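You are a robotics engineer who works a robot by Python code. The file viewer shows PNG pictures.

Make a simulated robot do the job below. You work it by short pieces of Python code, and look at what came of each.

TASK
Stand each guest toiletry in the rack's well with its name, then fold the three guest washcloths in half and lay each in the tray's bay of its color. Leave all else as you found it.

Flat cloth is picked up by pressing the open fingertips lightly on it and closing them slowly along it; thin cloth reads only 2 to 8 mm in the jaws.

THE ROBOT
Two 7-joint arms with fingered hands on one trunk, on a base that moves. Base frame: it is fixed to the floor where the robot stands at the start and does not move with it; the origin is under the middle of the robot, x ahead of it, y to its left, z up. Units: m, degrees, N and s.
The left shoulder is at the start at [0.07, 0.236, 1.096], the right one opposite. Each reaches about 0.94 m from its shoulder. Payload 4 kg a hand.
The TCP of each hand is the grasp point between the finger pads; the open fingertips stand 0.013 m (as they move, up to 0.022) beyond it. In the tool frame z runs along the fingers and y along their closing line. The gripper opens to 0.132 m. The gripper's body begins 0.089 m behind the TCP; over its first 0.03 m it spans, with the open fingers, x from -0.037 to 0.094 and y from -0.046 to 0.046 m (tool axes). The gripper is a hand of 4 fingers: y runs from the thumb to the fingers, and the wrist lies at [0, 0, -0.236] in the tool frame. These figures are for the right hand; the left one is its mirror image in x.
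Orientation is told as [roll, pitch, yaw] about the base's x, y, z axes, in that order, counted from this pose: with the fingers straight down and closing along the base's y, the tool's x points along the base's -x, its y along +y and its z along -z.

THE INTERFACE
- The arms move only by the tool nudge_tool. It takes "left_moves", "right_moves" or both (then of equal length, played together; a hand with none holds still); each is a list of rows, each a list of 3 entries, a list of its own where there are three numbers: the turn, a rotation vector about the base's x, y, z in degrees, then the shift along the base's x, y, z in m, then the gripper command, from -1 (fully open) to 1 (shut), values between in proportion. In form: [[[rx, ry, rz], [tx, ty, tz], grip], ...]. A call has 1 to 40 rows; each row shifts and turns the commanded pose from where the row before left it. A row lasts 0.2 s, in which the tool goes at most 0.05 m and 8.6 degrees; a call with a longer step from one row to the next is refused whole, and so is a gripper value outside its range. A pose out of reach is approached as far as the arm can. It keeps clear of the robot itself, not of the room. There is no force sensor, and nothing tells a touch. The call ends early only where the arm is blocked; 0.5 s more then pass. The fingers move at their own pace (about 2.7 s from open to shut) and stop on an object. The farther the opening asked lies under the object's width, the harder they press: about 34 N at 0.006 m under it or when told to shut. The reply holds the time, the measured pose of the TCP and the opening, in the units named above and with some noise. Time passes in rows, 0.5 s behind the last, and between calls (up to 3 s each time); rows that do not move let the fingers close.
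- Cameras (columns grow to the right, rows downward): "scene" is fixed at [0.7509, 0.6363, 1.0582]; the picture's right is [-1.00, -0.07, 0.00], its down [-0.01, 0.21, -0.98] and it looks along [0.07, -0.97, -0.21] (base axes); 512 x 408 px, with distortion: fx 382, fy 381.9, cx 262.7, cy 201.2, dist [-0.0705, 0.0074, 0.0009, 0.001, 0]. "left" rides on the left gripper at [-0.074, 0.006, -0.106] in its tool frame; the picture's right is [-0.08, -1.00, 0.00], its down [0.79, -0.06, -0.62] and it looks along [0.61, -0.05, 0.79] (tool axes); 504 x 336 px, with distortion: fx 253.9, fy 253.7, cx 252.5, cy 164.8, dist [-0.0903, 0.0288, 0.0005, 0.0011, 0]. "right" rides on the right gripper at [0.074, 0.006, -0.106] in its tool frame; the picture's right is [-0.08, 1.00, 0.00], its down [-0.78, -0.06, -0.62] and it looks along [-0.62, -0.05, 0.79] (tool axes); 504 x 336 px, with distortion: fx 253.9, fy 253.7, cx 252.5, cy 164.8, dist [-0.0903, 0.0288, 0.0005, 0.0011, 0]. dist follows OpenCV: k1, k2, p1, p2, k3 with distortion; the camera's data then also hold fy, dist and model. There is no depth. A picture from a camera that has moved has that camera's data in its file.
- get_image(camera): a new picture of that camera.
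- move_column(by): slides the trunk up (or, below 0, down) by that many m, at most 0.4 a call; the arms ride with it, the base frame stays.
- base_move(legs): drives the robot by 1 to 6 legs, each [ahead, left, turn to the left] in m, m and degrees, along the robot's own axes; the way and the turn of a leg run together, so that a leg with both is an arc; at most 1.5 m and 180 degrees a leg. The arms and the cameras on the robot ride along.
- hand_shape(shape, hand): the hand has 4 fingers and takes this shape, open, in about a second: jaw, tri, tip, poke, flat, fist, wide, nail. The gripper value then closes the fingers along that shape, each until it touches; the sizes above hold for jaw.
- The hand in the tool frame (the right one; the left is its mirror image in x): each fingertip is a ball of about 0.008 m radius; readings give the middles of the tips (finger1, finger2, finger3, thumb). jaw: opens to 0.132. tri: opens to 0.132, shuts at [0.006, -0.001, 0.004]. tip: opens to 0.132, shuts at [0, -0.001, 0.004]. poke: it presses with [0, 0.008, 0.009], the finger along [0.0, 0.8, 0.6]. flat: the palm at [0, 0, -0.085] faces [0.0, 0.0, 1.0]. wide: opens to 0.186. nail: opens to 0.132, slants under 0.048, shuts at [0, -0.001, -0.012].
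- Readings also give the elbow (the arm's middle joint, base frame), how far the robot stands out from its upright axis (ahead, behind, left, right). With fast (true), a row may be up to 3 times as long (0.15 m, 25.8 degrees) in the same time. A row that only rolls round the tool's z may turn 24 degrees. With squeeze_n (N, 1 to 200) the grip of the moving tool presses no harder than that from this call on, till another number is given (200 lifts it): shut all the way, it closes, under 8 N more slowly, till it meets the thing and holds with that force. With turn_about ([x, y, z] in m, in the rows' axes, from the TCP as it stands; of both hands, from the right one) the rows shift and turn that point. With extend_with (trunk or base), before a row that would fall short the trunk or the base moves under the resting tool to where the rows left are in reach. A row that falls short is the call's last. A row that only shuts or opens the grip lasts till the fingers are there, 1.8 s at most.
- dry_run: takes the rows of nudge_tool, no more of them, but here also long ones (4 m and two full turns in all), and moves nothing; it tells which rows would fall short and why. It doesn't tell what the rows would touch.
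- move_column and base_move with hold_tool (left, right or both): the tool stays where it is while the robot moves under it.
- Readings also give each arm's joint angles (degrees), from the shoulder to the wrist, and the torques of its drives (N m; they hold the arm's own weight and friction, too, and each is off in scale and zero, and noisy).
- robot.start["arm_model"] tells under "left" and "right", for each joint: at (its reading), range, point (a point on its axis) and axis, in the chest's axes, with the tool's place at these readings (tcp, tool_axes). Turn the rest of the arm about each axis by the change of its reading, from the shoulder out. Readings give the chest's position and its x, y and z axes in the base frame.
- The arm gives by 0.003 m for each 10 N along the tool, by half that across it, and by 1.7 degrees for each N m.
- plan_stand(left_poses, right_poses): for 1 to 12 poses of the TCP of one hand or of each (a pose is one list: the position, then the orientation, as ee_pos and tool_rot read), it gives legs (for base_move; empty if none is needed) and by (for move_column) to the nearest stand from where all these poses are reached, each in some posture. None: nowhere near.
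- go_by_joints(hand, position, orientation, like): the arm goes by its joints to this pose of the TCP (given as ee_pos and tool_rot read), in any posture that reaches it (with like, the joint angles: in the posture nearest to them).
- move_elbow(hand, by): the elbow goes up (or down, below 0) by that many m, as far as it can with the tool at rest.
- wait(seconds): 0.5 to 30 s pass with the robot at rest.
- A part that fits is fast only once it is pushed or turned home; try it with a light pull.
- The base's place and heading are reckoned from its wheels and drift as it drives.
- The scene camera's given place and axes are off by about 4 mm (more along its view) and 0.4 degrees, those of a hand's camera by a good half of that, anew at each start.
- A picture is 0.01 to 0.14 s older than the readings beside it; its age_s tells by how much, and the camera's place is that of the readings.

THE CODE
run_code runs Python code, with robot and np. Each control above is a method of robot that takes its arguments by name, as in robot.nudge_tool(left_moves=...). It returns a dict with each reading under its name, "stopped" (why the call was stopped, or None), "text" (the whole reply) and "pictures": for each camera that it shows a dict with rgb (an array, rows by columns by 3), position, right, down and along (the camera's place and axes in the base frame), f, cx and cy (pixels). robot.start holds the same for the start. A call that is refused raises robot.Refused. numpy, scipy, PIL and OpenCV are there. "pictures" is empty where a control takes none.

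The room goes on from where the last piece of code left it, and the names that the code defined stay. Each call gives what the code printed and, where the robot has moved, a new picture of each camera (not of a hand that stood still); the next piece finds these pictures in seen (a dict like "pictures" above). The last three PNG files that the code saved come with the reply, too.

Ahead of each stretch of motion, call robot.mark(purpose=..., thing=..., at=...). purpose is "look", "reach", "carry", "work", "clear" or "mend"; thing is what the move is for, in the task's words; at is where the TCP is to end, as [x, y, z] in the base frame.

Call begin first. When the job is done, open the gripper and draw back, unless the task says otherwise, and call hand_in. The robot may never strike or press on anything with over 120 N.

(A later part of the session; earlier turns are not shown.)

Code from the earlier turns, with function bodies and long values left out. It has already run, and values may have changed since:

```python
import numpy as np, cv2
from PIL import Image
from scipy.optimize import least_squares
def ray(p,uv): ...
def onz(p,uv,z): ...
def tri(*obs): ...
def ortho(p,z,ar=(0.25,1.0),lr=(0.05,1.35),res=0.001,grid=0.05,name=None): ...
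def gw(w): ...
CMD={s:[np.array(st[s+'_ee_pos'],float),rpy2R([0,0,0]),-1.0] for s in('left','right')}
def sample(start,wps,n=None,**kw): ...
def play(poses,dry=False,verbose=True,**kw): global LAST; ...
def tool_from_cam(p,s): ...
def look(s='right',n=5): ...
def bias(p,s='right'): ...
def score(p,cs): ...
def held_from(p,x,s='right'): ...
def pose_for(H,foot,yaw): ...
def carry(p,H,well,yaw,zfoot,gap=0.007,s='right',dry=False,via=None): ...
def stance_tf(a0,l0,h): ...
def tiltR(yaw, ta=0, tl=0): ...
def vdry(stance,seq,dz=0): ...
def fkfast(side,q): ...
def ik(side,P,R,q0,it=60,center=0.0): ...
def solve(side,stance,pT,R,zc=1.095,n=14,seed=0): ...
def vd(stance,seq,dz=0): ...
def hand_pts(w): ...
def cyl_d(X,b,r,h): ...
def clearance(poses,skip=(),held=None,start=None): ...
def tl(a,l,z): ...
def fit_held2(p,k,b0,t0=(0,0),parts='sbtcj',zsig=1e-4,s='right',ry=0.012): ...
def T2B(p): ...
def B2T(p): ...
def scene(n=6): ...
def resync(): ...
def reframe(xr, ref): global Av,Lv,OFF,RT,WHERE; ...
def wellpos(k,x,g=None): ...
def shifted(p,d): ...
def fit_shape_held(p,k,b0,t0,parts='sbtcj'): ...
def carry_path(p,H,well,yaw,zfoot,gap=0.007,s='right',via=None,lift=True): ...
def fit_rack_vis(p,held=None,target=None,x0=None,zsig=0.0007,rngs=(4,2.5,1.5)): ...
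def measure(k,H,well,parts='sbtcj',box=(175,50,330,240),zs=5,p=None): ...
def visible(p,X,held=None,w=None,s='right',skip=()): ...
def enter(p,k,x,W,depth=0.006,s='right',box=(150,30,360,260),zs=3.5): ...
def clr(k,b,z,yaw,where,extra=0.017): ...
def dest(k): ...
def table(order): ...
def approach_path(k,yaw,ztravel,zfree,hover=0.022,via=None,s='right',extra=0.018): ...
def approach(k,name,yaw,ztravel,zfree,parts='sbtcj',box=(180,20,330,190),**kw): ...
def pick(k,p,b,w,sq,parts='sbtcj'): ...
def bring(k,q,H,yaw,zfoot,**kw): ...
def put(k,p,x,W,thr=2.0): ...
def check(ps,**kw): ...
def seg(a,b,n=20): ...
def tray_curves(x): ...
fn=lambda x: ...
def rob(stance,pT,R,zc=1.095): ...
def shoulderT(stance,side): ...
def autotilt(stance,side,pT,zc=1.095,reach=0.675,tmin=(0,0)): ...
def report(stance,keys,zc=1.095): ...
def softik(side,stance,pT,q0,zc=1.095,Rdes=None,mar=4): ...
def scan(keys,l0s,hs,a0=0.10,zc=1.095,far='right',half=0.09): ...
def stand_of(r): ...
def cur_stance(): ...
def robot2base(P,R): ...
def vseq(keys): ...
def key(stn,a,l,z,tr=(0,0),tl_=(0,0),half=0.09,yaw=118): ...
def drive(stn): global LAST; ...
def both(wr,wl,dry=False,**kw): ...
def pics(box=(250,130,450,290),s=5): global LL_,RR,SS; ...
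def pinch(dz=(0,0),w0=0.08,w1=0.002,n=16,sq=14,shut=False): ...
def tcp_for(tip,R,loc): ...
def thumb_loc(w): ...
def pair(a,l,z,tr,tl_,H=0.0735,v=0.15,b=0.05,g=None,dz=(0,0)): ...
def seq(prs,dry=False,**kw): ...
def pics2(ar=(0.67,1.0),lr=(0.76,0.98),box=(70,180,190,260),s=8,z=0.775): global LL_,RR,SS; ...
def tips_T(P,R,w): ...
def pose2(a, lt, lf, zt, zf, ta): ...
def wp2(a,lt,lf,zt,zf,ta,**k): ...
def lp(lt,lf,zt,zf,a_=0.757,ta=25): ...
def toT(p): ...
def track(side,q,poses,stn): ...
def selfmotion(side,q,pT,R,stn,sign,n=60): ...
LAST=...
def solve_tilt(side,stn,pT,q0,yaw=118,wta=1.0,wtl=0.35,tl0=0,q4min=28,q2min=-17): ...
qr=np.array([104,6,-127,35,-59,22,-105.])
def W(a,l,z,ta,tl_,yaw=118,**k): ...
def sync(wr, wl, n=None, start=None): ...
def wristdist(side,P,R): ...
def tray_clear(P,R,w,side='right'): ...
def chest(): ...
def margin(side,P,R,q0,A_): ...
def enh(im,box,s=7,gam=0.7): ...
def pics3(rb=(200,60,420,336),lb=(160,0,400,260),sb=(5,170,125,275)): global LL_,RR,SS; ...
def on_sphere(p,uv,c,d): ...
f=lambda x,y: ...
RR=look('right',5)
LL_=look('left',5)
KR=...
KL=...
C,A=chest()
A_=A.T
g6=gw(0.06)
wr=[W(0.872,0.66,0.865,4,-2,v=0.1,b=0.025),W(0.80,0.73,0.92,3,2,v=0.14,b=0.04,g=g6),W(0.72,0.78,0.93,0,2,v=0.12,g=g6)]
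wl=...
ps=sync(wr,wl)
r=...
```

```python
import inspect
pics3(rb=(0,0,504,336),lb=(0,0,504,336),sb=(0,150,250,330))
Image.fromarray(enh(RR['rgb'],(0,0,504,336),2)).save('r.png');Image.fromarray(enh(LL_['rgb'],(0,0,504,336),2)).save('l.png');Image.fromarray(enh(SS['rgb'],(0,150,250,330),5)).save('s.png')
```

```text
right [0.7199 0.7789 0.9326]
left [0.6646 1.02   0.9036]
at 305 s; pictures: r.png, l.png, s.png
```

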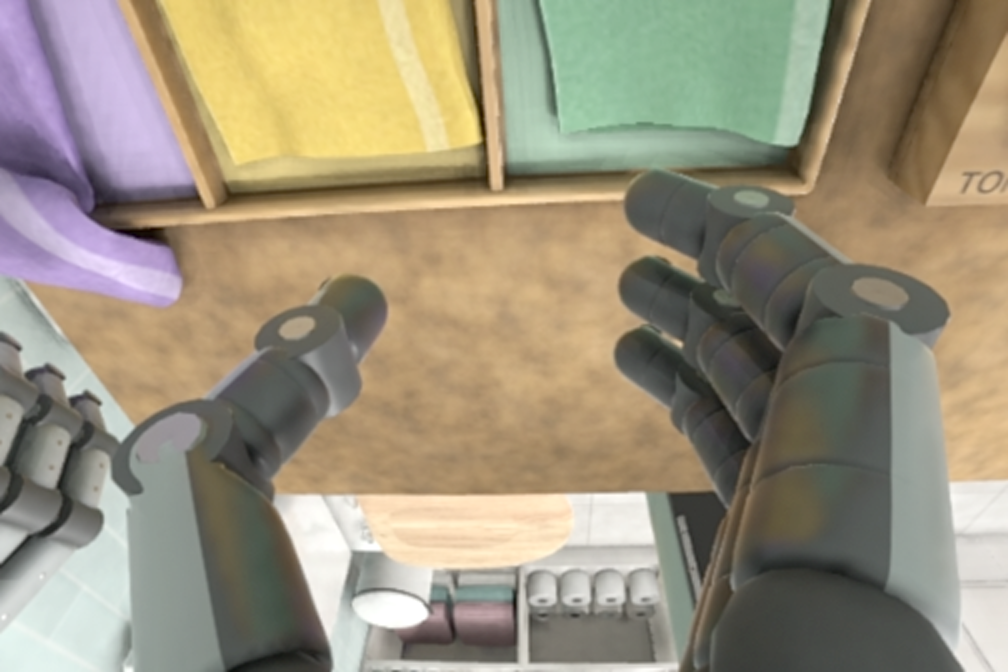

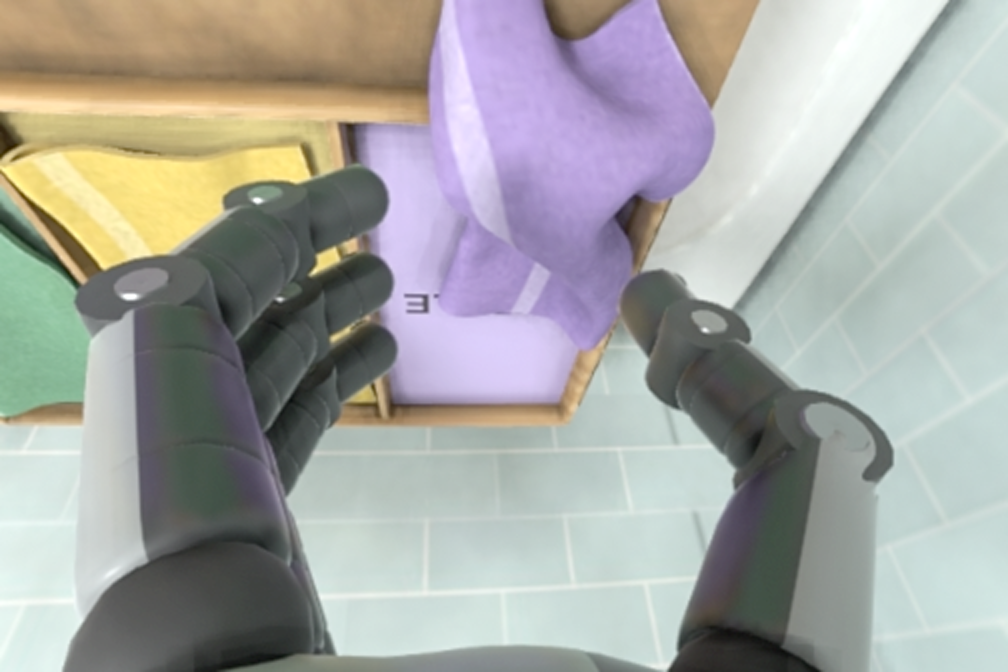

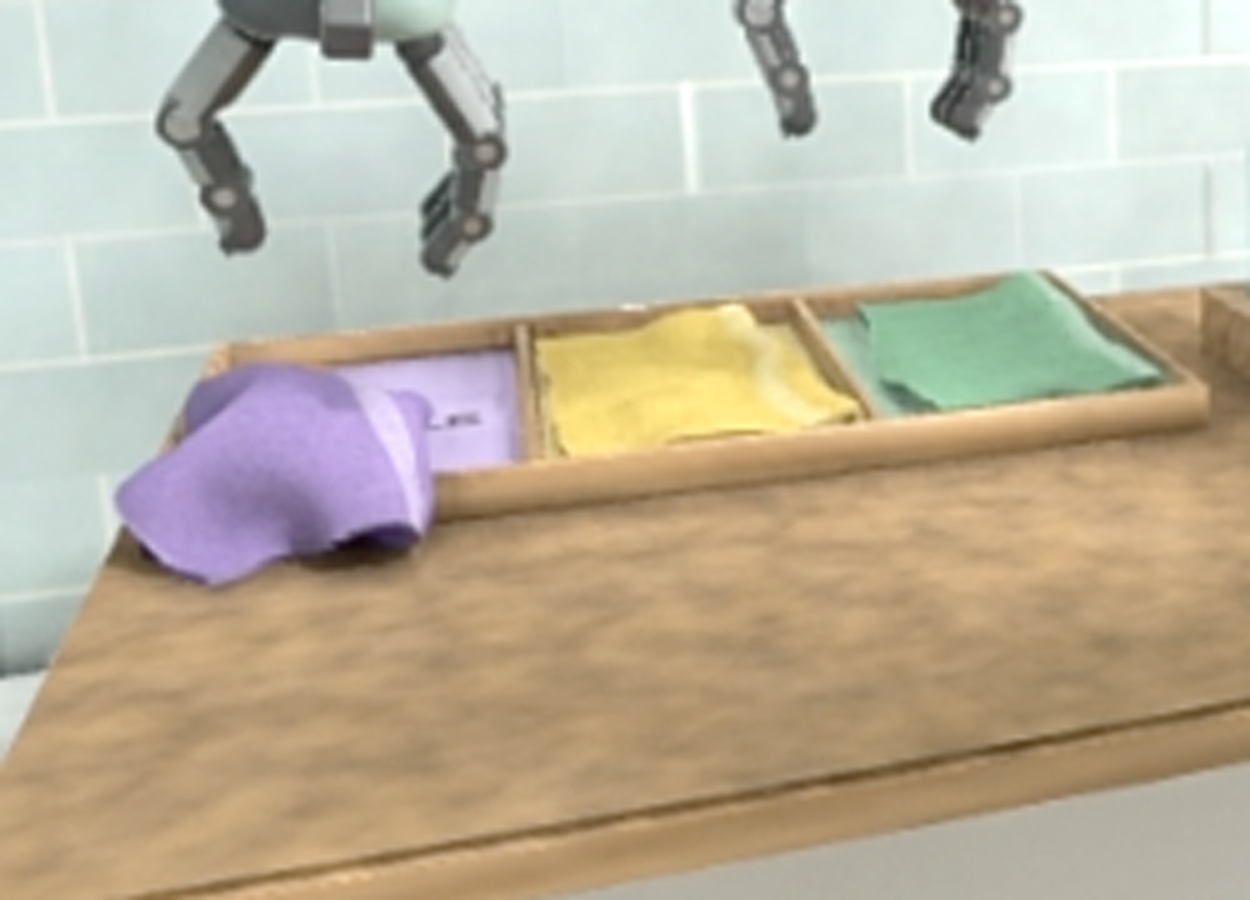

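```python
Image.fromarray(enh(RR['rgb'],(0,0,140,170),7)).save('r.png');Image.fromarray(enh(LL_['rgb'],(190,0,380,200),6)).save('l.png');Image.fromarray(enh(SS['rgb'],(15,205,105,280),12)).save('s.png')
for p in (RR,LL_,SS): print(B2T(p['position']))
```

```text
[0.7947 0.7694 1.0355]
[0.5658 1.006  0.9864]
[-0.2082  0.958   1.0619]
at 305 s; pictures: r.png, l.png, s.png
```

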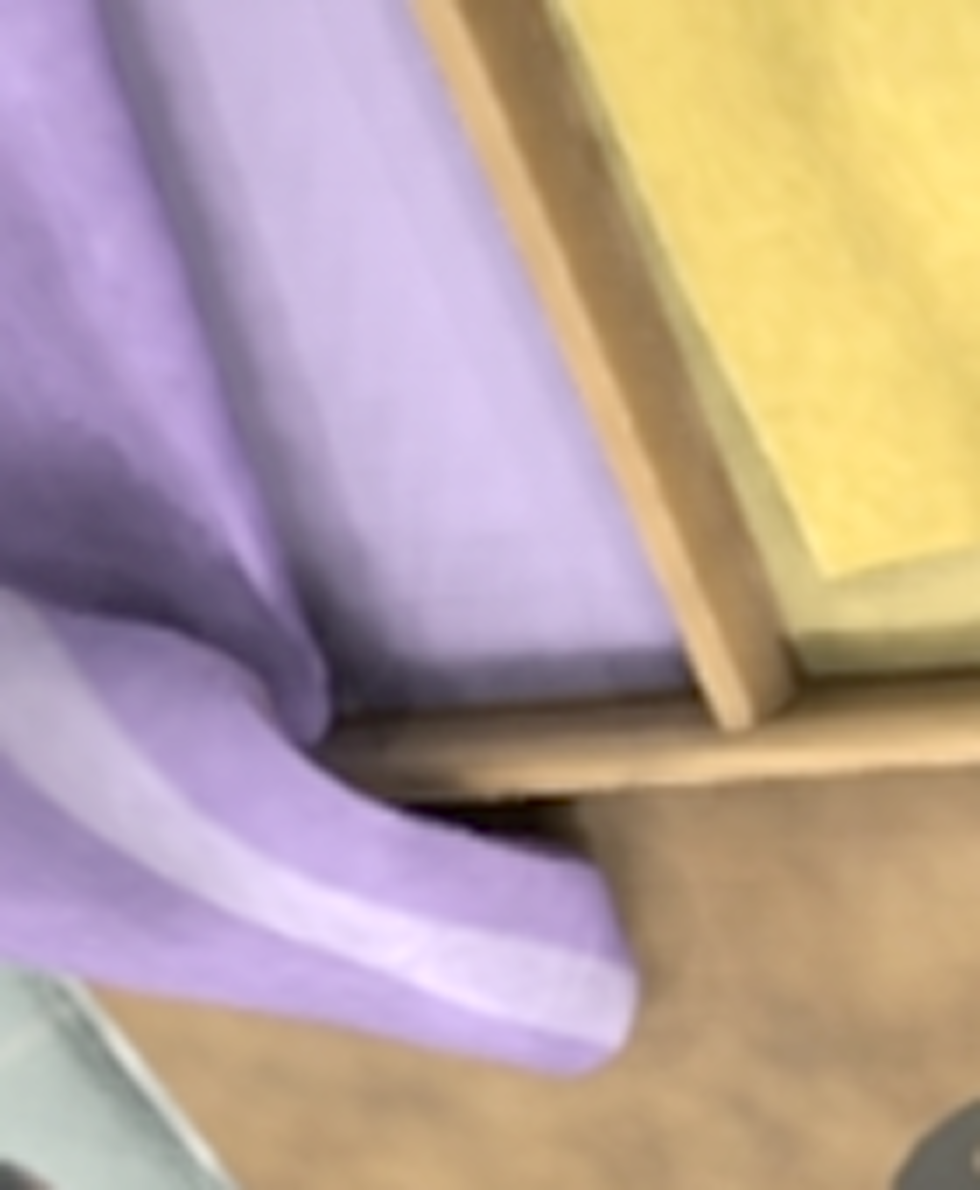

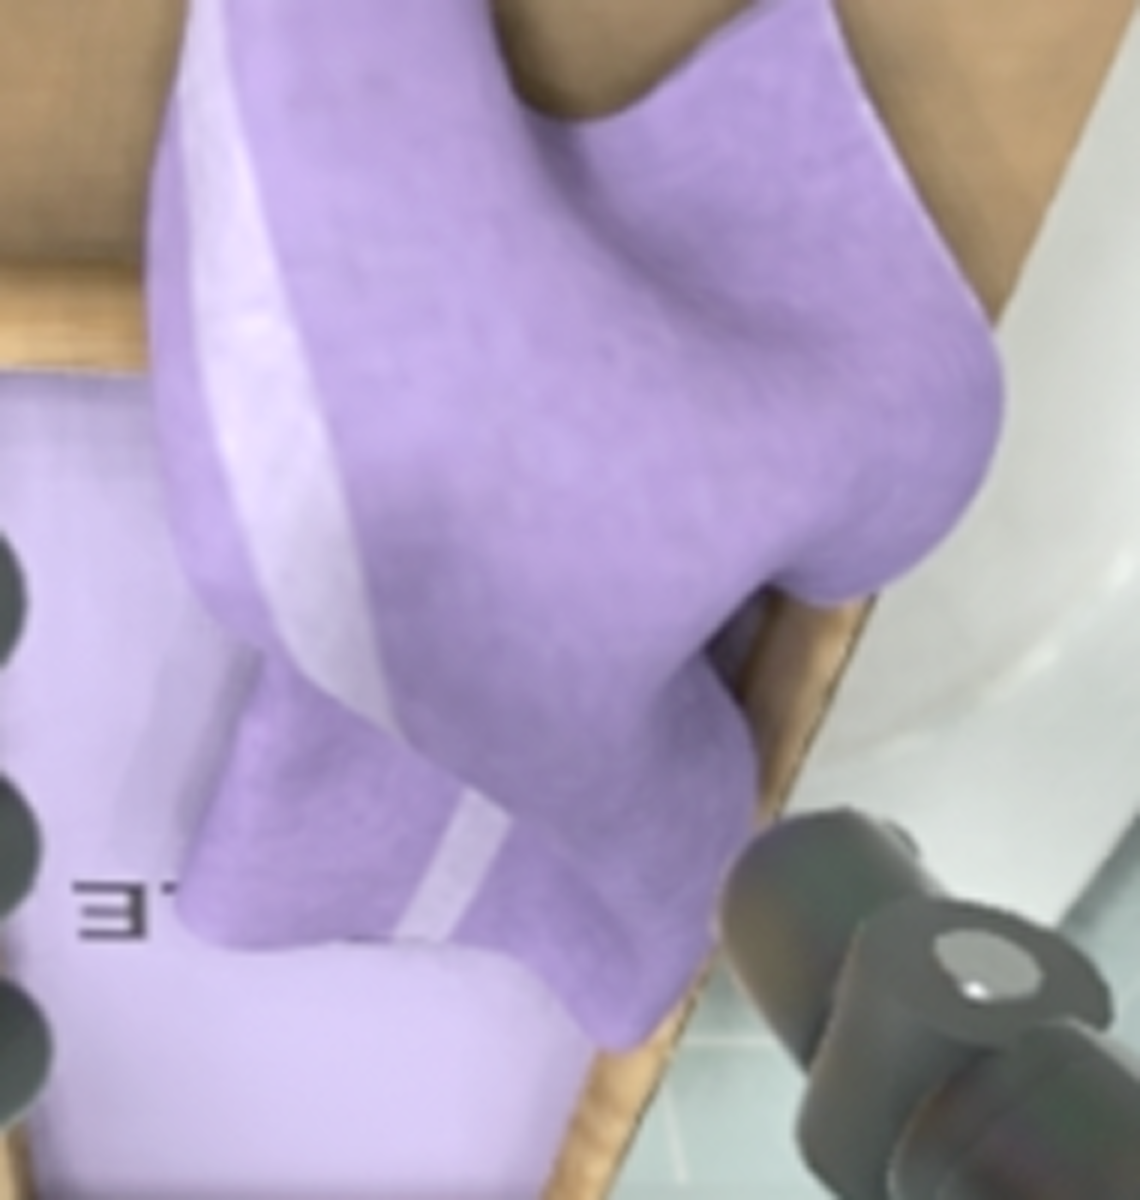

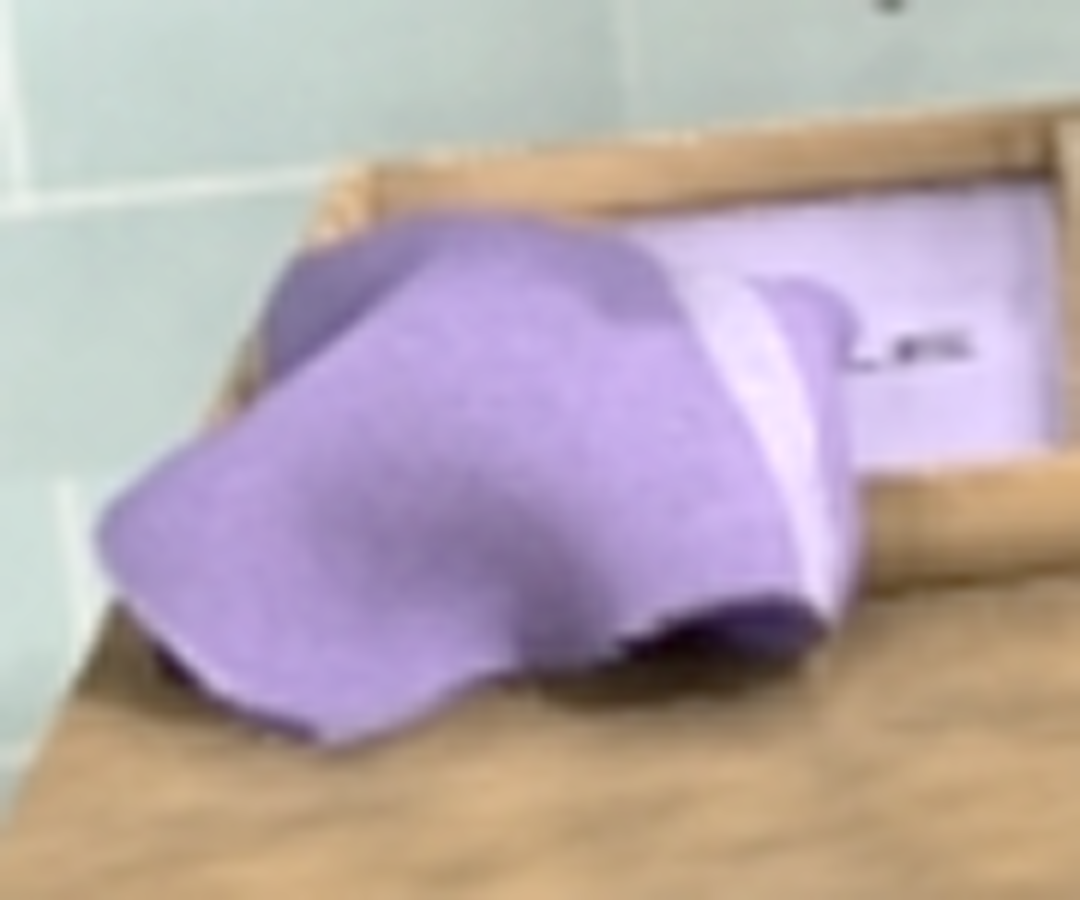

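```python
from scipy.interpolate import splprep,splev
def dens(pts,off,s,n=300):
    P=(np.array(pts,float)+0.5)/s-0.5+off
    tck,u=splprep(P.T,s=0,k=min(3,len(P)-1)); return np.array(splev(np.linspace(0,1,n),tck)).T
def match(pa,ua,pb,ub,step=25):
    out=[]
    Db=ray(pb,ub); ob=np.array(pb['position']); oa=np.array(pa['position'])
    for uv in ua[::step]:
        d=ray(pa,uv); nrm=np.cross(d,Db); nrm/=np.linalg.norm(nrm,axis=1)[:,None]
        dist=nrm@(ob-oa); k=np.argmin(np.abs(dist))
        X,e=tri((pa,uv),(pb,ub[k])); out.append(np.r_[B2T(X),k,dist[k]*1000])
    return np.array(out)
rR=dens([(25,600),(100,690),(200,810),(300,885),(400,920),(500,940),(625,965)],(0,0),7)
rL=dens([(0,735),(100,830),(200,895),(300,940),(400,978),(500,1015),(620,1045)],(0,0),7)
lR=dens([(190,0),(180,100),(187,200),(192,300),(205,400),(228,500),(262,600),(310,680)],(190,0),6)
lL=dens([(220,0),(232,100),(265,200),(300,300),(330,400),(352,500),(372,600),(395,720)],(190,0),6)
print(match(LL_,lR,RR,rR).round(4)); print(match(LL_,lL,RR,rL).round(4))
# near end of the stripe: right camera + scene
for uvr,uvs in (((625,965),(832,625)),((620,1045),(812,605)),((570,1075),(770,595))):
    X,e=tri((RR,np.array(uvr)/7-0.43),(SS,np.array(uvs)/12+[15,205]-0.46)); print(B2T(X),e)
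print('corner',B2T(onz(LL_,np.array([815,-15])/6+[190,0],0.765)),B2T(onz(SS,np.array([335,745])/12+[15,205],0.765)))
```

```text
[[  0.6412   1.0015   0.7719 299.       0.0808]
 [  0.6461   1.0004   0.7778 289.       0.0579]
 [  0.6511   1.0006   0.7835 276.       0.1494]
 [  0.6561   1.0012   0.7891 262.       0.0075]
 [  0.661    1.0018   0.7949 247.       0.0591]
 [  0.6659   1.0022   0.8006 232.      -0.0519]
 [  0.6708   1.003    0.8061 215.       0.0501]
 [  0.676    1.0043   0.8111 197.      -0.0364]
 [  0.6815   1.006    0.8156 177.      -0.0291]
 [  0.6879   1.0081   0.8189 154.       0.1358]
 [  0.6954   1.0107   0.8207 128.       0.0284]
 [  0.7048   1.0143   0.8203  95.       0.0057]]
[[  0.6357   1.0054   0.787  280.       0.1388]
 [  0.6409   1.006    0.7919 266.       0.1724]
 [  0.6462   1.0078   0.7959 250.       0.0539]
 [  0.6516   1.0103   0.7994 232.       0.0049]
 [  0.6572   1.013    0.8027 213.      -0.1088]
 [  0.6631   1.0157   0.8061 192.       0.1036]
 [  0.6689   1.0182   0.8097 171.      -0.0338]
 [  0.6751   1.0206   0.8134 148.       0.1461]
 [  0.6815   1.0225   0.8171 125.      -0.0296]
 [  0.6885   1.0245   0.8204  99.       0.0242]
 [  0.6965   1.0266   0.823   70.      -0.0419]
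 [  0.7059   1.029    0.8245  35.       0.0401]]
[0.6412 1.0013 0.7719] [array([ 0.2, -0.1]), array([-0.3, -0.2])]
[0.6291 1.0036 0.7802] [array([ 0.2, -0.1]), array([-0.3, -0.2])]
[0.6267 1.0114 0.7853] [array([ 0.8, -0.3]), array([-1.1, -0.8])]
corner [0.6361 1.085  0.765 ] [0.6265 1.0801 0.765 ]
at 305 s; pictures: none, as the robot has not moved
```

```python
print('qr',qr,'A_',A_)
def poseL(a,lt,lf,zt,zf,ta,yaw=128):
    def f(x):
        T=tips_T(tl(*x[:3]),tiltR(yaw,ta,x[3]),x[4])
        return np.r_[T[3]-[a,lt,zt],T[1][1]-lf,T[1][2]-zf]*1000
    x=least_squares(f,[a,(lt+lf)/2,zt,5,lt-lf-0.018],x_scale=[.01,.01,.01,5,.01]).x
    return tl(*x[:3]),tiltR(yaw,ta,x[3]),x[4],x[3]
for args in ((0.684,1.060,0.982,0.802,0.7955,5),(0.687,1.043,0.998,0.800,0.7955,5),(0.690,1.027,1.007,0.798,0.7955,5)):
    P,R,w,t=poseL(*args); print(B2T(P),w,t,tray_clear(P,R,w,'left')); print(tips_T(P,R,w).round(4))
print(LAST.keys())
```

```text
qr [ 104.    6. -127.   35.  -59.   22. -105.] A_ [[ 0.9282  0.3721  0.0043]
 [-0.3721  0.9282 -0.0009]
 [-0.0043 -0.0008  1.    ]]
[0.6909 1.0197 0.8031] 0.06153034059576467 4.785038067871347 (0.0167, -0.0002)
[[0.7207 0.9859 0.7978]
 [0.6982 0.982  0.7955]
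 [0.6756 0.9781 0.7932]
 [0.684  1.06   0.802 ]]
[0.6909 1.0191 0.802 ] 0.02795171489497588 5.0932512706991355 (0.0167, 0.0006)
[[0.7178 1.0019 0.7978]
 [0.6952 0.998  0.7955]
 [0.6727 0.9941 0.7932]
 [0.687  1.043  0.8   ]]
[0.6917 1.0157 0.8011] 0.0024600967265053703 4.621139290296363 (0.0167, 0.0014)
[[0.7163 1.0109 0.7978]
 [0.6937 1.007  0.7955]
 [0.6712 1.0031 0.7932]
 [0.69   1.027  0.798 ]]
dict_keys(['stopped', 'text', 'time_s', 'left_ee_pos', 'left_tool_rot', 'left_grip_width', 'left_shape', 'left_fingertips', 'left_joint angles', 'left_joint torques', 'left_elbow', 'right_ee_pos', 'right_tool_rot', 'right_grip_width', 'right_shape', 'right_fingertips', 'right_joint angles', 'right_joint torques', 'right_elbow', "left joints allow a turn about the tool's z of", "right joints allow a turn about the tool's z of", 'trunk travel left (down, up)', 'robot x, y, heading', 'stands out', 'chest position', 'chest axes', 'pictures'])
at 305 s; pictures: none, as the robot has not moved
```

```python
print(LAST['chest position'],LAST['chest axes'],C,LAST['left_joint angles'],LAST['right_joint angles'],LAST['trunk travel left (down, up)'])
ql=np.array(LAST['left_joint angles']); qr_=np.array(LAST['right_joint angles'])
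for l_ in (0.75,0.80,0.85,0.90,0.95):
    for a_ in (0.43,0.47):
        print(l_,a_,'L',margin('left',tl(a_,l_,0.773),tiltR(117,0,-1),ql,A_),'R',margin('right',tl(a_+0.137,l_,0.773),tiltR(117,0,-1),qr_,A_))
```

```text
[0.5502, 0.1595, 1.0947] [[0.9282, -0.3721, -0.0044], [0.3721, 0.9282, 0.0009], [0.0037, -0.0025, 1.0]] [0.55   0.1612 1.095 ] [114.9, -2.8, -124.3, 54.6, -60.2, 30.8, 23.9] [127.2, 26.8, -127.5, 83.4, -73.0, 34.6, -88.6] [-0.574, 0.366]
0.75 0.43 L (array([ 108.,   -0., -108.,  112.,  -66.,   10.,   70.]), 0.0) R (array([ 116.,   28., -126.,  114.,  -61.,   12.,  -57.]), 0.0)
0.75 0.47 L (array([ 110.,   -5., -112.,  103.,  -62.,   15.,   66.]), 0.0) R (array([ 115.,   30., -128.,  108.,  -61.,   14.,  -64.]), 0.0)
0.8 0.43 L (array([ 113.,    4., -116.,  113.,  -59.,   13.,   66.]), 0.0) R (array([ 115.,   20., -127.,  105.,  -58.,   17.,  -57.]), 0.0)
0.8 0.47 L (array([ 111.,    1., -116.,  104.,  -60.,   16.,   61.]), 0.0) R (array([ 114.,   22., -127.,   99.,  -60.,   18.,  -64.]), 0.0)
0.85 0.43 L (array([ 111.,   11., -116.,  111.,  -62.,   12.,   57.]), 0.0) R (array([ 113.,   13., -126.,   95.,  -58.,   21.,  -58.]), 0.0)
0.85 0.47 L (array([ 111.,    6., -117.,  102.,  -61.,   16.,   54.]), 0.0) R (array([ 112.,   14., -127.,   89.,  -59.,   22.,  -65.]), 0.0)
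0.9 0.43 L (array([ 114.,   15., -122.,  109.,  -58.,   15.,   51.]), 0.0) R (array([ 111.,    5., -126.,   83.,  -59.,   25.,  -61.]), 0.0)
0.9 0.47 L (array([ 112.,   10., -121.,  100.,  -60.,   17.,   48.]), 0.0) R (array([ 110.,    6., -128.,   77.,  -60.,   27.,  -68.]), 0.0)
0.95 0.43 L (array([ 114.,   19., -125.,  106.,  -58.,   16.,   43.]), 0.0) R (array([ 107.,   -3., -125.,   67.,  -63.,   29.,  -67.]), 0.0)
0.95 0.47 L (array([ 113.,   13., -125.,   97.,  -58.,   20.,   41.]), 0.0) R (array([ 105.,   -3., -127.,   60.,  -64.,   32.,  -74.]), 0.0)
at 305 s; pictures: none, as the robot has not moved
```

```python
P,R,w,t=poseL(0.684,1.059,0.981,0.803,0.7975,5)
print(w,t,tray_clear(P,R,w,'left'))
robot.mark(purpose='mend',thing='purple washcloth',at=[float(x) for x in P])
wl=[dict(p=P+[0,0,0.045],R=R,g=gw(w)),dict(p=P,R=R,v=0.06)]
ps={'left':sample(CMD['left'],wl)}
play(ps,dry=True)
play(ps)
pics3(rb=(0,0,200,200),lb=(150,20,400,260),sb=(5,170,125,285))
```

```text
0.061444489097146476 4.05198444030171 (0.0187, 0.0018)
8 rows: left hand would fall short: row 3, 4 (row 3: joint 3 at its end (1 is at the shoulder); short by 0.009 m and 2.0 degrees; another posture of the arm reaches the last pose; with extend_with the robot looks for a place from which the rows are in reach)
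left fingertips at the last pose, as now bent (base frame): [[1.18, -0.137, 0.796], [1.195, -0.155, 0.798], [1.209, -0.173, 0.8], [1.255, -0.108, 0.803]]
t 306.5 stopped None
left pos [ 1.2194 -0.1264  0.8683] T [0.6811 1.0182 0.8683] rot [-3.3, 8.5, 124.7] w 0.0608 err [-0.005   0.0084  0.0637] 
  q [106.7, -18.9, -145.3, 28.8, -58.0, 53.7, 27.8] tau [24.19, 3.97, -0.53, -7.79, 0.01, -0.38, 0.29] elbow [0.9418, 0.1163, 1.1637] 
  tips [[-0.0232, 0.0382, 0.005], [-0.0002, 0.0385, 0.0049], [0.0231, 0.0377, 0.0048], [-0.0002, -0.04, 0.0034]]
right [0.7194 0.7792 0.9314]
left [0.6815 1.02   0.8683]
at 307 s; pictures: scene, left, r.png, l.png, s.png
```

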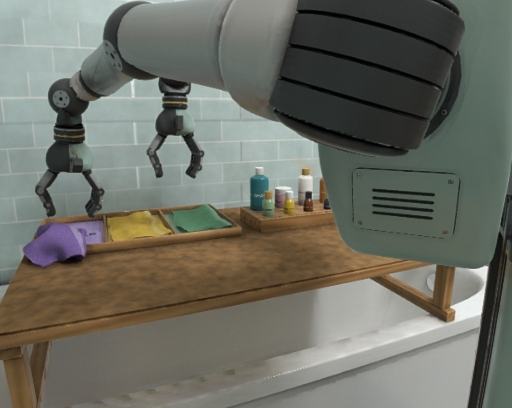

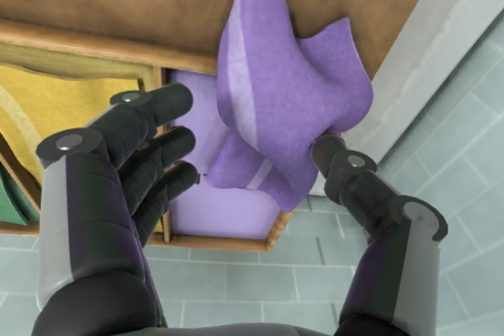

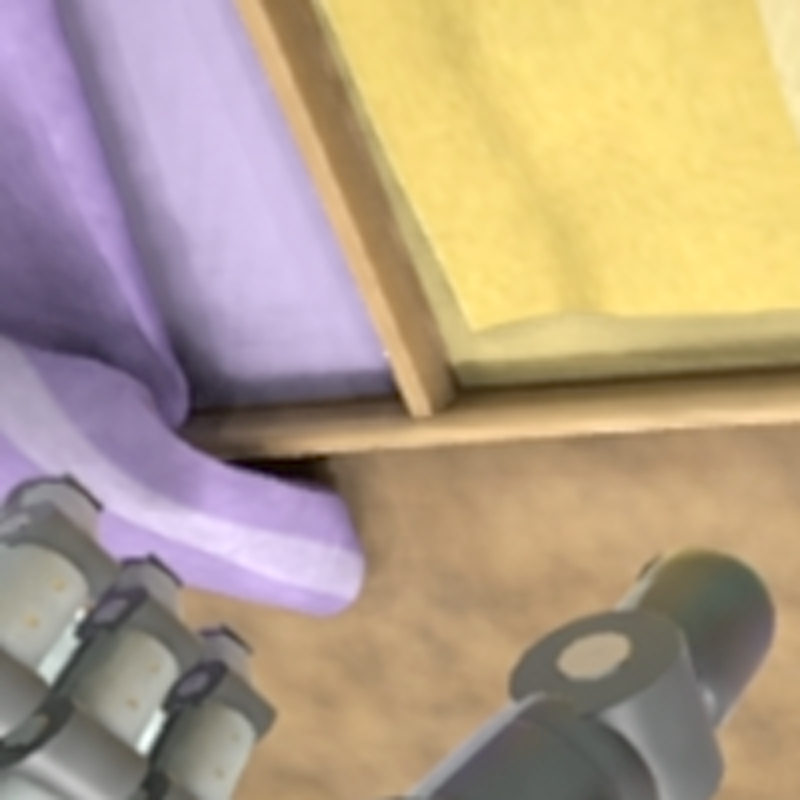

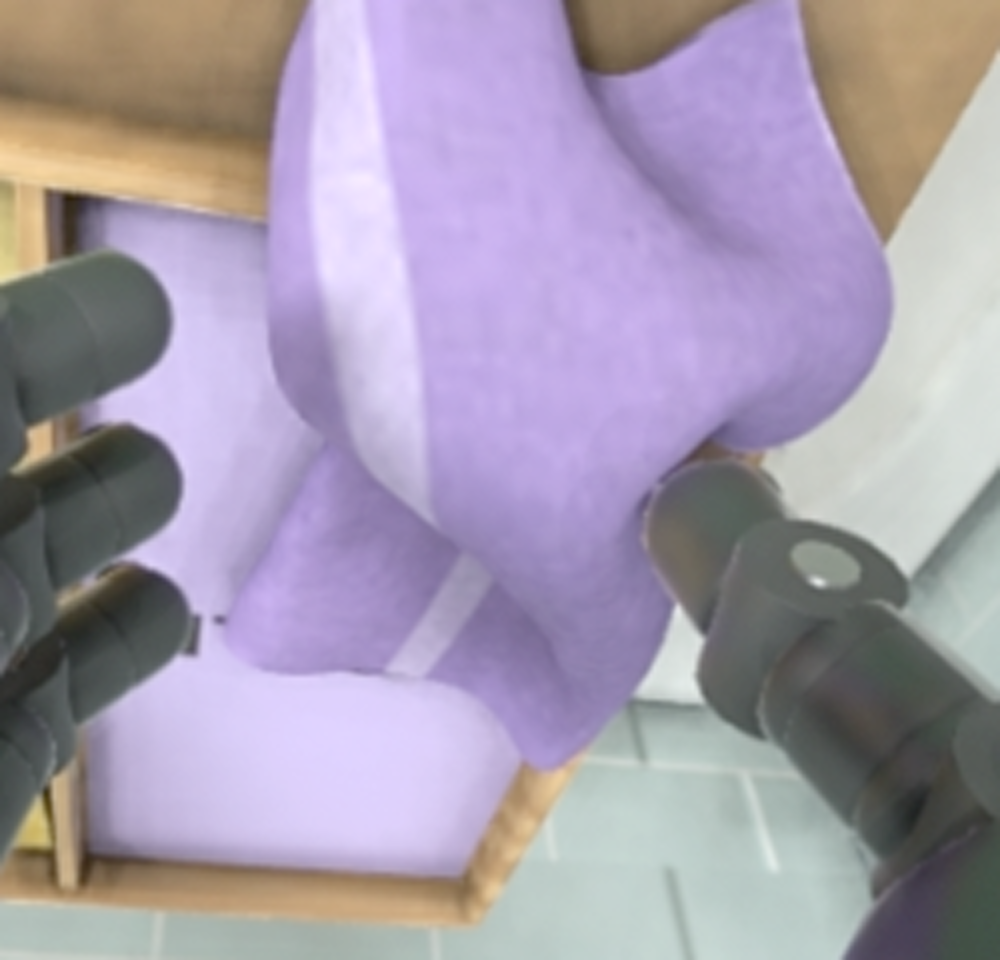

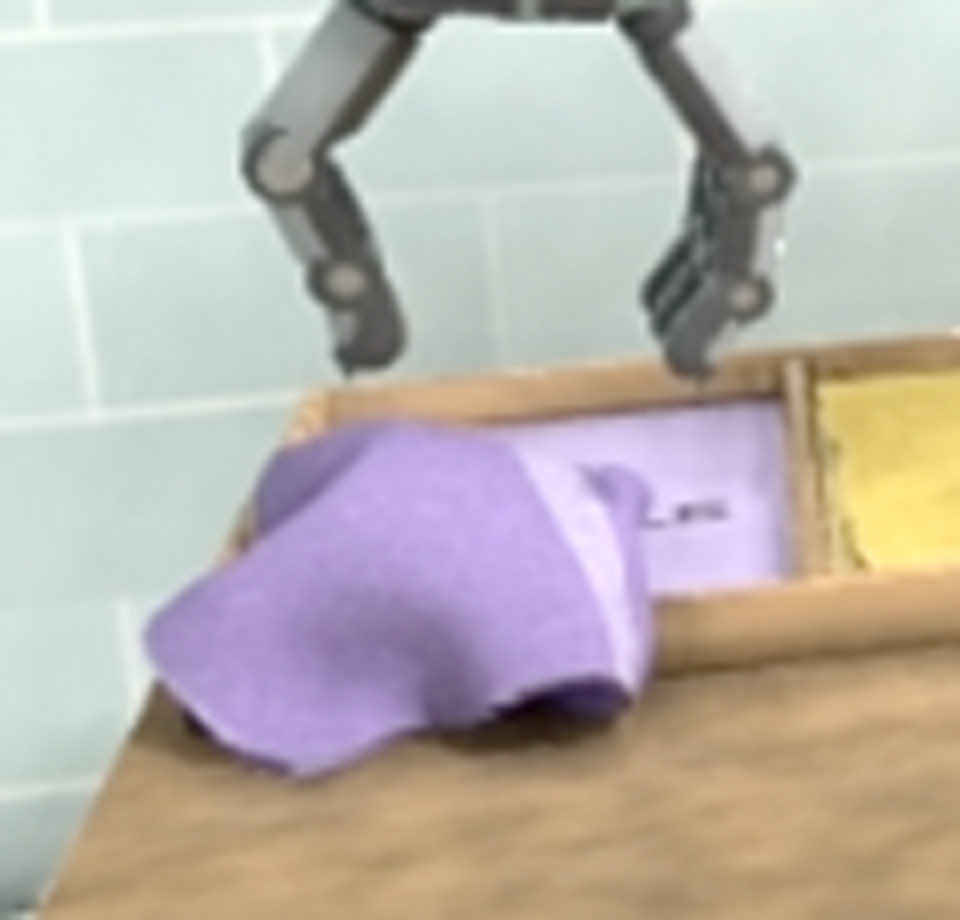

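```python
print(LAST['text'][:600])
ql=np.array(LAST['left_joint angles'])
for ta in (10,14,18,22):
  for yaw in (120,128):
    P,R,w,t=poseL(0.682,1.059,0.981,0.803,0.7975,ta,yaw)
    P2,R2,w2,t2=poseL(0.686,1.027,1.007,0.799,0.7975,ta,yaw)
    print(ta,yaw,round(t,1),tray_clear(P,R,w,'left'),tray_clear(P2,R2,w2,'left'),margin('left',P,R,ql,A_),margin('left',P+[0,0,0.04],R,ql,A_))
```

```text
time_s: 306.5
left_ee_pos: [1.2194, -0.1264, 0.8683]
left_tool_rot: [-3.3, 8.5, 124.7]
left_grip_width: 0.0608
left_shape: jaw
left_fingertips: [[-0.0232, 0.0382, 0.005], [-0.0002, 0.0385, 0.0049], [0.0231, 0.0377, 0.0048], [-0.0002, -0.04, 0.0034]]
left_joint angles: [106.7, -18.9, -145.3, 28.8, -58.0, 53.7, 27.8]
left_joint torques: [24.19, 3.97, -0.53, -7.79, 0.01, -0.38, 0.29]
left_elbow: [0.9418, 0.1163, 1.1637]
left hand out of reach, approached as far as the arm can: row 3 (row 3: joint 3 at its end (1 is at the shoulder); short by 0.01 m and 2.0 degrees)
right_ee_pos: [1.0267, -0.2716,
10 120 3.6 (0.017, 0.004) (0.017, 0.004) (array([  99.,  -18., -140.,   26.,  -57.,   45.,   21.]), 0.0) (array([ 103.,  -18., -141.,   27.,  -59.,   48.,   21.]), 0.0)
10 128 5.0 (0.0167, 0.0002) (0.0169, 0.0039) (array([  98.,  -20., -145.,   24.,  -55.,   47.,   31.]), 0.0) (array([ 103.,  -20., -145.,   26.,  -56.,   51.,   31.]), 0.0)
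14 120 3.8 (0.0154, 0.004) (0.0154, 0.004) (array([ 102.,  -10., -129.,   40.,  -56.,   30.,   23.]), 0.0) (array([ 102.,  -11., -120.,   34.,  -67.,   28.,   13.]), 0.0)
14 128 5.8 (0.0152, -0.0015) (0.0153, 0.0025) (array([ 102.,  -12., -130.,   38.,  -56.,   30.,   31.]), 0.0) (array([ 104.,  -12., -125.,   34.,  -63.,   30.,   25.]), 0.0)
18 120 4.0 (0.0139, 0.004) (0.0139, 0.0039) (array([ 101.,   -3., -120.,   49.,  -56.,   19.,   22.]), 0.0) (array([ 97.,  -3., -96.,  39., -74.,   4.,   6.]), 0.0)
18 128 6.6 (0.0136, -0.0032) (0.0137, 0.0011) (array([ 101.,   -5., -121.,   47.,  -57.,   18.,   31.]), 0.0) (array([ 102.,   -5., -111.,   44.,  -66.,   14.,   23.]), 0.0)
22 120 4.3 (0.0124, 0.0037) (0.0124, 0.0026) (array([ 90.,   3., -88.,  49., -69.,  -8.,   6.]), 0.0) (array([ 101.,    3., -105.,   54.,  -63.,    8.,   17.]), 0.0)
22 128 7.5 (0.0121, -0.0048) (0.0122, -0.0003) (array([ 100.,    0., -114.,   55.,  -57.,    8.,   30.]), 0.0) (array([ 104.,    0., -113.,   55.,  -59.,   11.,   31.]), 0.0)
at 307 s; pictures: none, as the robot has not moved
```

```python
p=look('left',8); Pm,Rm=tool_from_cam(p,'left'); print(Pm, B2T(Pm)); CMD['left'][0],CMD['left'][1]=Pm,Rm
P,R,w,t=poseL(0.683,1.059,0.981,0.803,0.7975,16,122)
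print(w,t,tray_clear(P,R,w,'left'),B2T(P))
robot.mark(purpose='mend',thing='purple washcloth',at=[float(x) for x in P])
wl=[dict(p=P+[0,0,0.025],R=R,g=gw(w)),dict(p=P+[0,0,0.004],R=R,v=0.06)]
ps={'left':sample(CMD['left'],wl)}
r=play(ps,dry=True)
if 'fall short' not in r['text']:
    play(ps)
    pics3(rb=(0,0,200,200),lb=(150,20,400,260),sb=(5,170,125,285))
```

```text
[ 1.2211 -0.1259  0.8683] [0.6815 1.02   0.8683]
0.060447446475045886 4.463317716397297 (0.0146, 0.0024) [0.6851 1.0187 0.8044]
5 rows: every row is in reach
left fingertips at the last pose, as now bent (base frame): [[1.176, -0.13, 0.795], [1.188, -0.149, 0.801], [1.199, -0.167, 0.808], [1.253, -0.107, 0.806]]
t 308.0 stopped None
left pos [ 1.2191 -0.1258  0.8083] T [0.6804 1.0183 0.8083] rot [-3.5, 16.2, 121.2] w 0.0608 err [-0.0025  0.0039 -0.0001] 
  q [104.1, -4.8, -124.7, 49.6, -55.0, 23.8, 27.0] tau [23.87, 2.73, 2.85, -5.51, 0.5, -0.35, 0.32] elbow [0.9893, 0.1801, 1.1594] 
  tips [[-0.0232, 0.0382, 0.005], [-0.0002, 0.0385, 0.0049], [0.0231, 0.0377, 0.0048], [-0.0002, -0.04, 0.0034]]
right [0.7194 0.7794 0.9315]
left [0.6822 1.0187 0.8065]
at 308 s; pictures: scene, left, r.png, l.png, s.png
```

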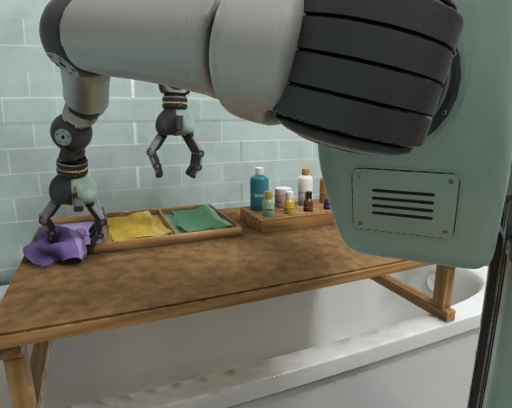

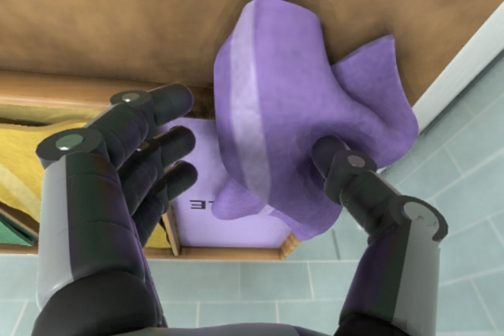

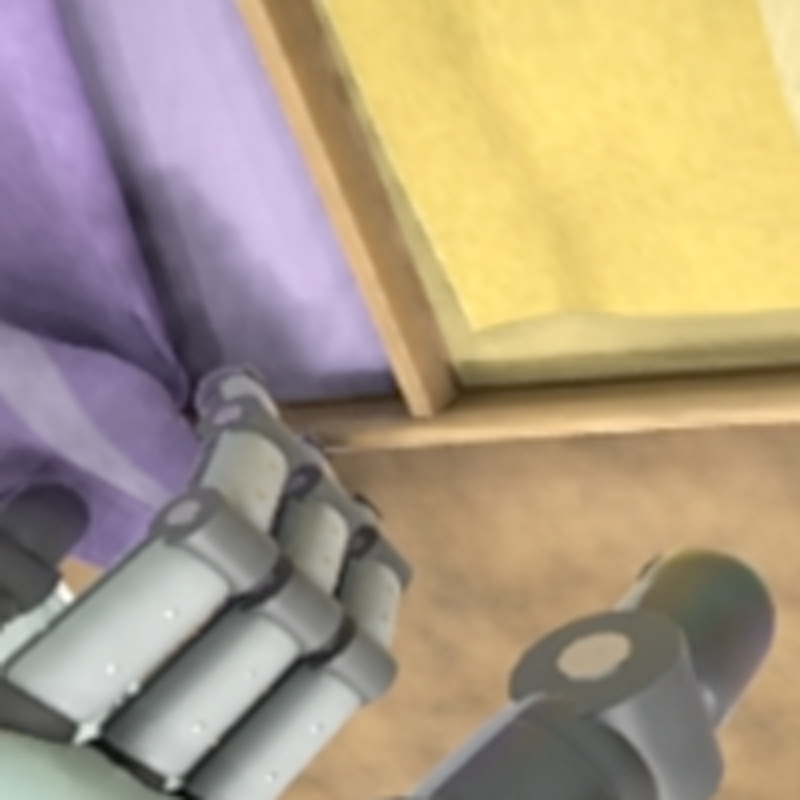

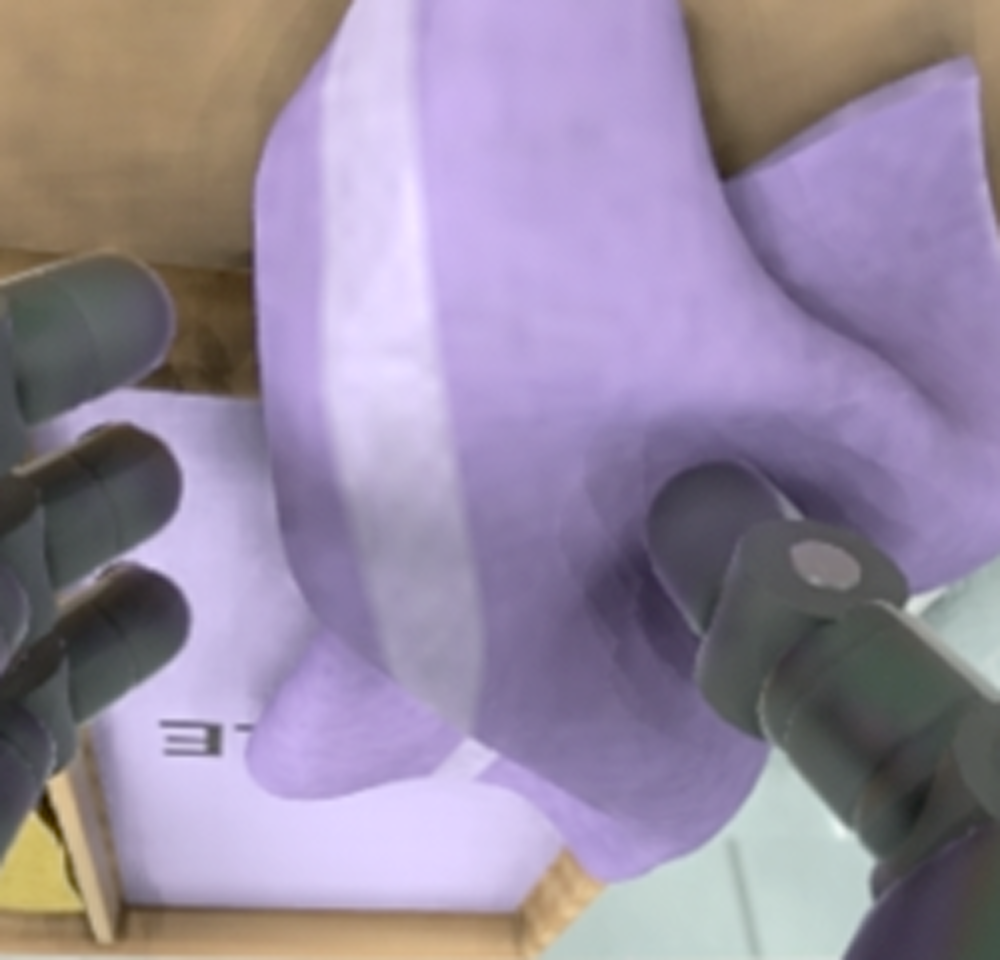

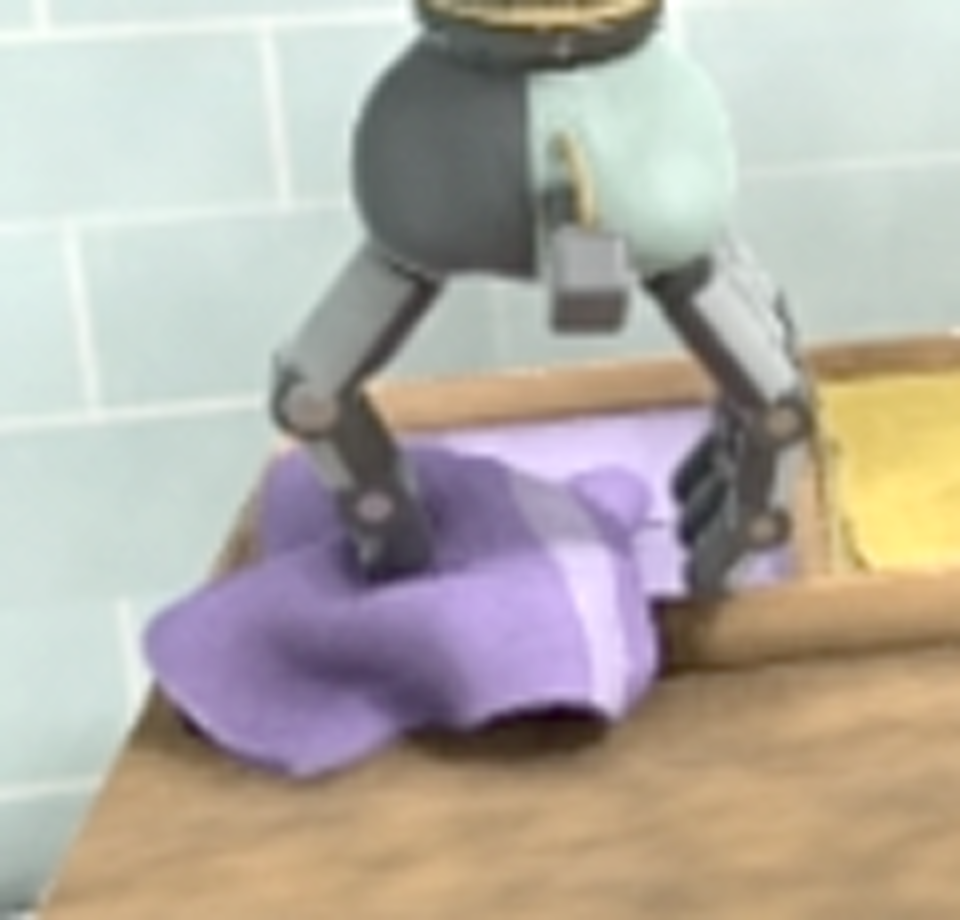

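```python
CMD['left'][0]=tl(0.6813,1.0185,0.8078)
keys=[(0.680,1.059,0.984,0.801,0.7965),(0.681,1.048,0.999,0.799,0.7960),(0.682,1.030,1.0105,0.798,0.7960)]
ps=[]
for k in range(2):
    for u in np.linspace(0,1,7)[(0 if k==0 else 1):]:
        x=np.array(keys[k])*(1-u)+np.array(keys[k+1])*u
        P,R,w,t=poseL(*x,16,122); ps.append([P,R,gw(max(w,0.002))]); 
        print(B2T(P),round(w,4),round(t,1),tray_clear(P,R,w,'left'))
r=play({'left':ps},dry=True)
if 'fall short' not in r['text']:
    play({'left':ps+[ps[-1]]},squeeze_n=14)
    pics3(rb=(0,0,200,200),lb=(150,20,400,260),sb=(5,170,125,285))
```

```text
[0.6819 1.0202 0.8029] 0.0574 3.8 (0.0136, 0.003)
[0.6819 1.0206 0.8027] 0.053 3.8 (0.0135, 0.0029)
[0.6819 1.0209 0.8025] 0.0487 3.7 (0.0134, 0.0028)
[0.6819 1.0212 0.8023] 0.0443 3.6 (0.0133, 0.0027)
[0.6819 1.0216 0.8021] 0.04 3.6 (0.0133, 0.0027)
[0.6819 1.0219 0.8019] 0.0356 3.5 (0.0132, 0.0026)
[0.6819 1.0223 0.8017] 0.0312 3.4 (0.0131, 0.0025)
[0.6819 1.0217 0.8016] 0.0263 3.4 (0.0131, 0.0025)
[0.6818 1.0212 0.8015] 0.0214 3.4 (0.0131, 0.0025)
[0.6818 1.0206 0.8014] 0.0164 3.5 (0.0131, 0.0025)
[0.6818 1.0201 0.8013] 0.0115 3.5 (0.0131, 0.0025)
[0.6818 1.0195 0.8013] 0.0066 3.6 (0.0131, 0.0025)
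[0.6818 1.019  0.8012] 0.0017 3.7 (0.0131, 0.0025)
13 rows: every row is in reach
left fingertips at the last pose, as now bent (base frame): [[1.177, -0.129, 0.788], [1.188, -0.148, 0.795], [1.2, -0.167, 0.801], [1.254, -0.106, 0.799]]
t 311.9 stopped None
left pos [ 1.2194 -0.1253  0.8023] T [0.6801 1.0188 0.8023] rot [-2.4, 16.4, 121.8] w 0.0135 err [-0.001   0.0013  0.0011] 
  q [103.3, -4.2, -124.2, 49.6, -54.6, 23.7, 27.0] tau [21.26, 2.12, 3.15, -4.37, 0.5, -0.04, 0.33] elbow [0.9938, 0.1797, 1.1564] 
  tips [[-0.0226, 0.01, 0.0037], [-0.0002, 0.0135, 0.0027], [0.023, 0.0091, 0.0029], [0.0, -0.0119, 0.0012]]
right [0.7191 0.7791 0.9319]
left [0.682  1.0182 0.8014]
at 312 s; pictures: scene, left, r.png, l.png, s.png
```

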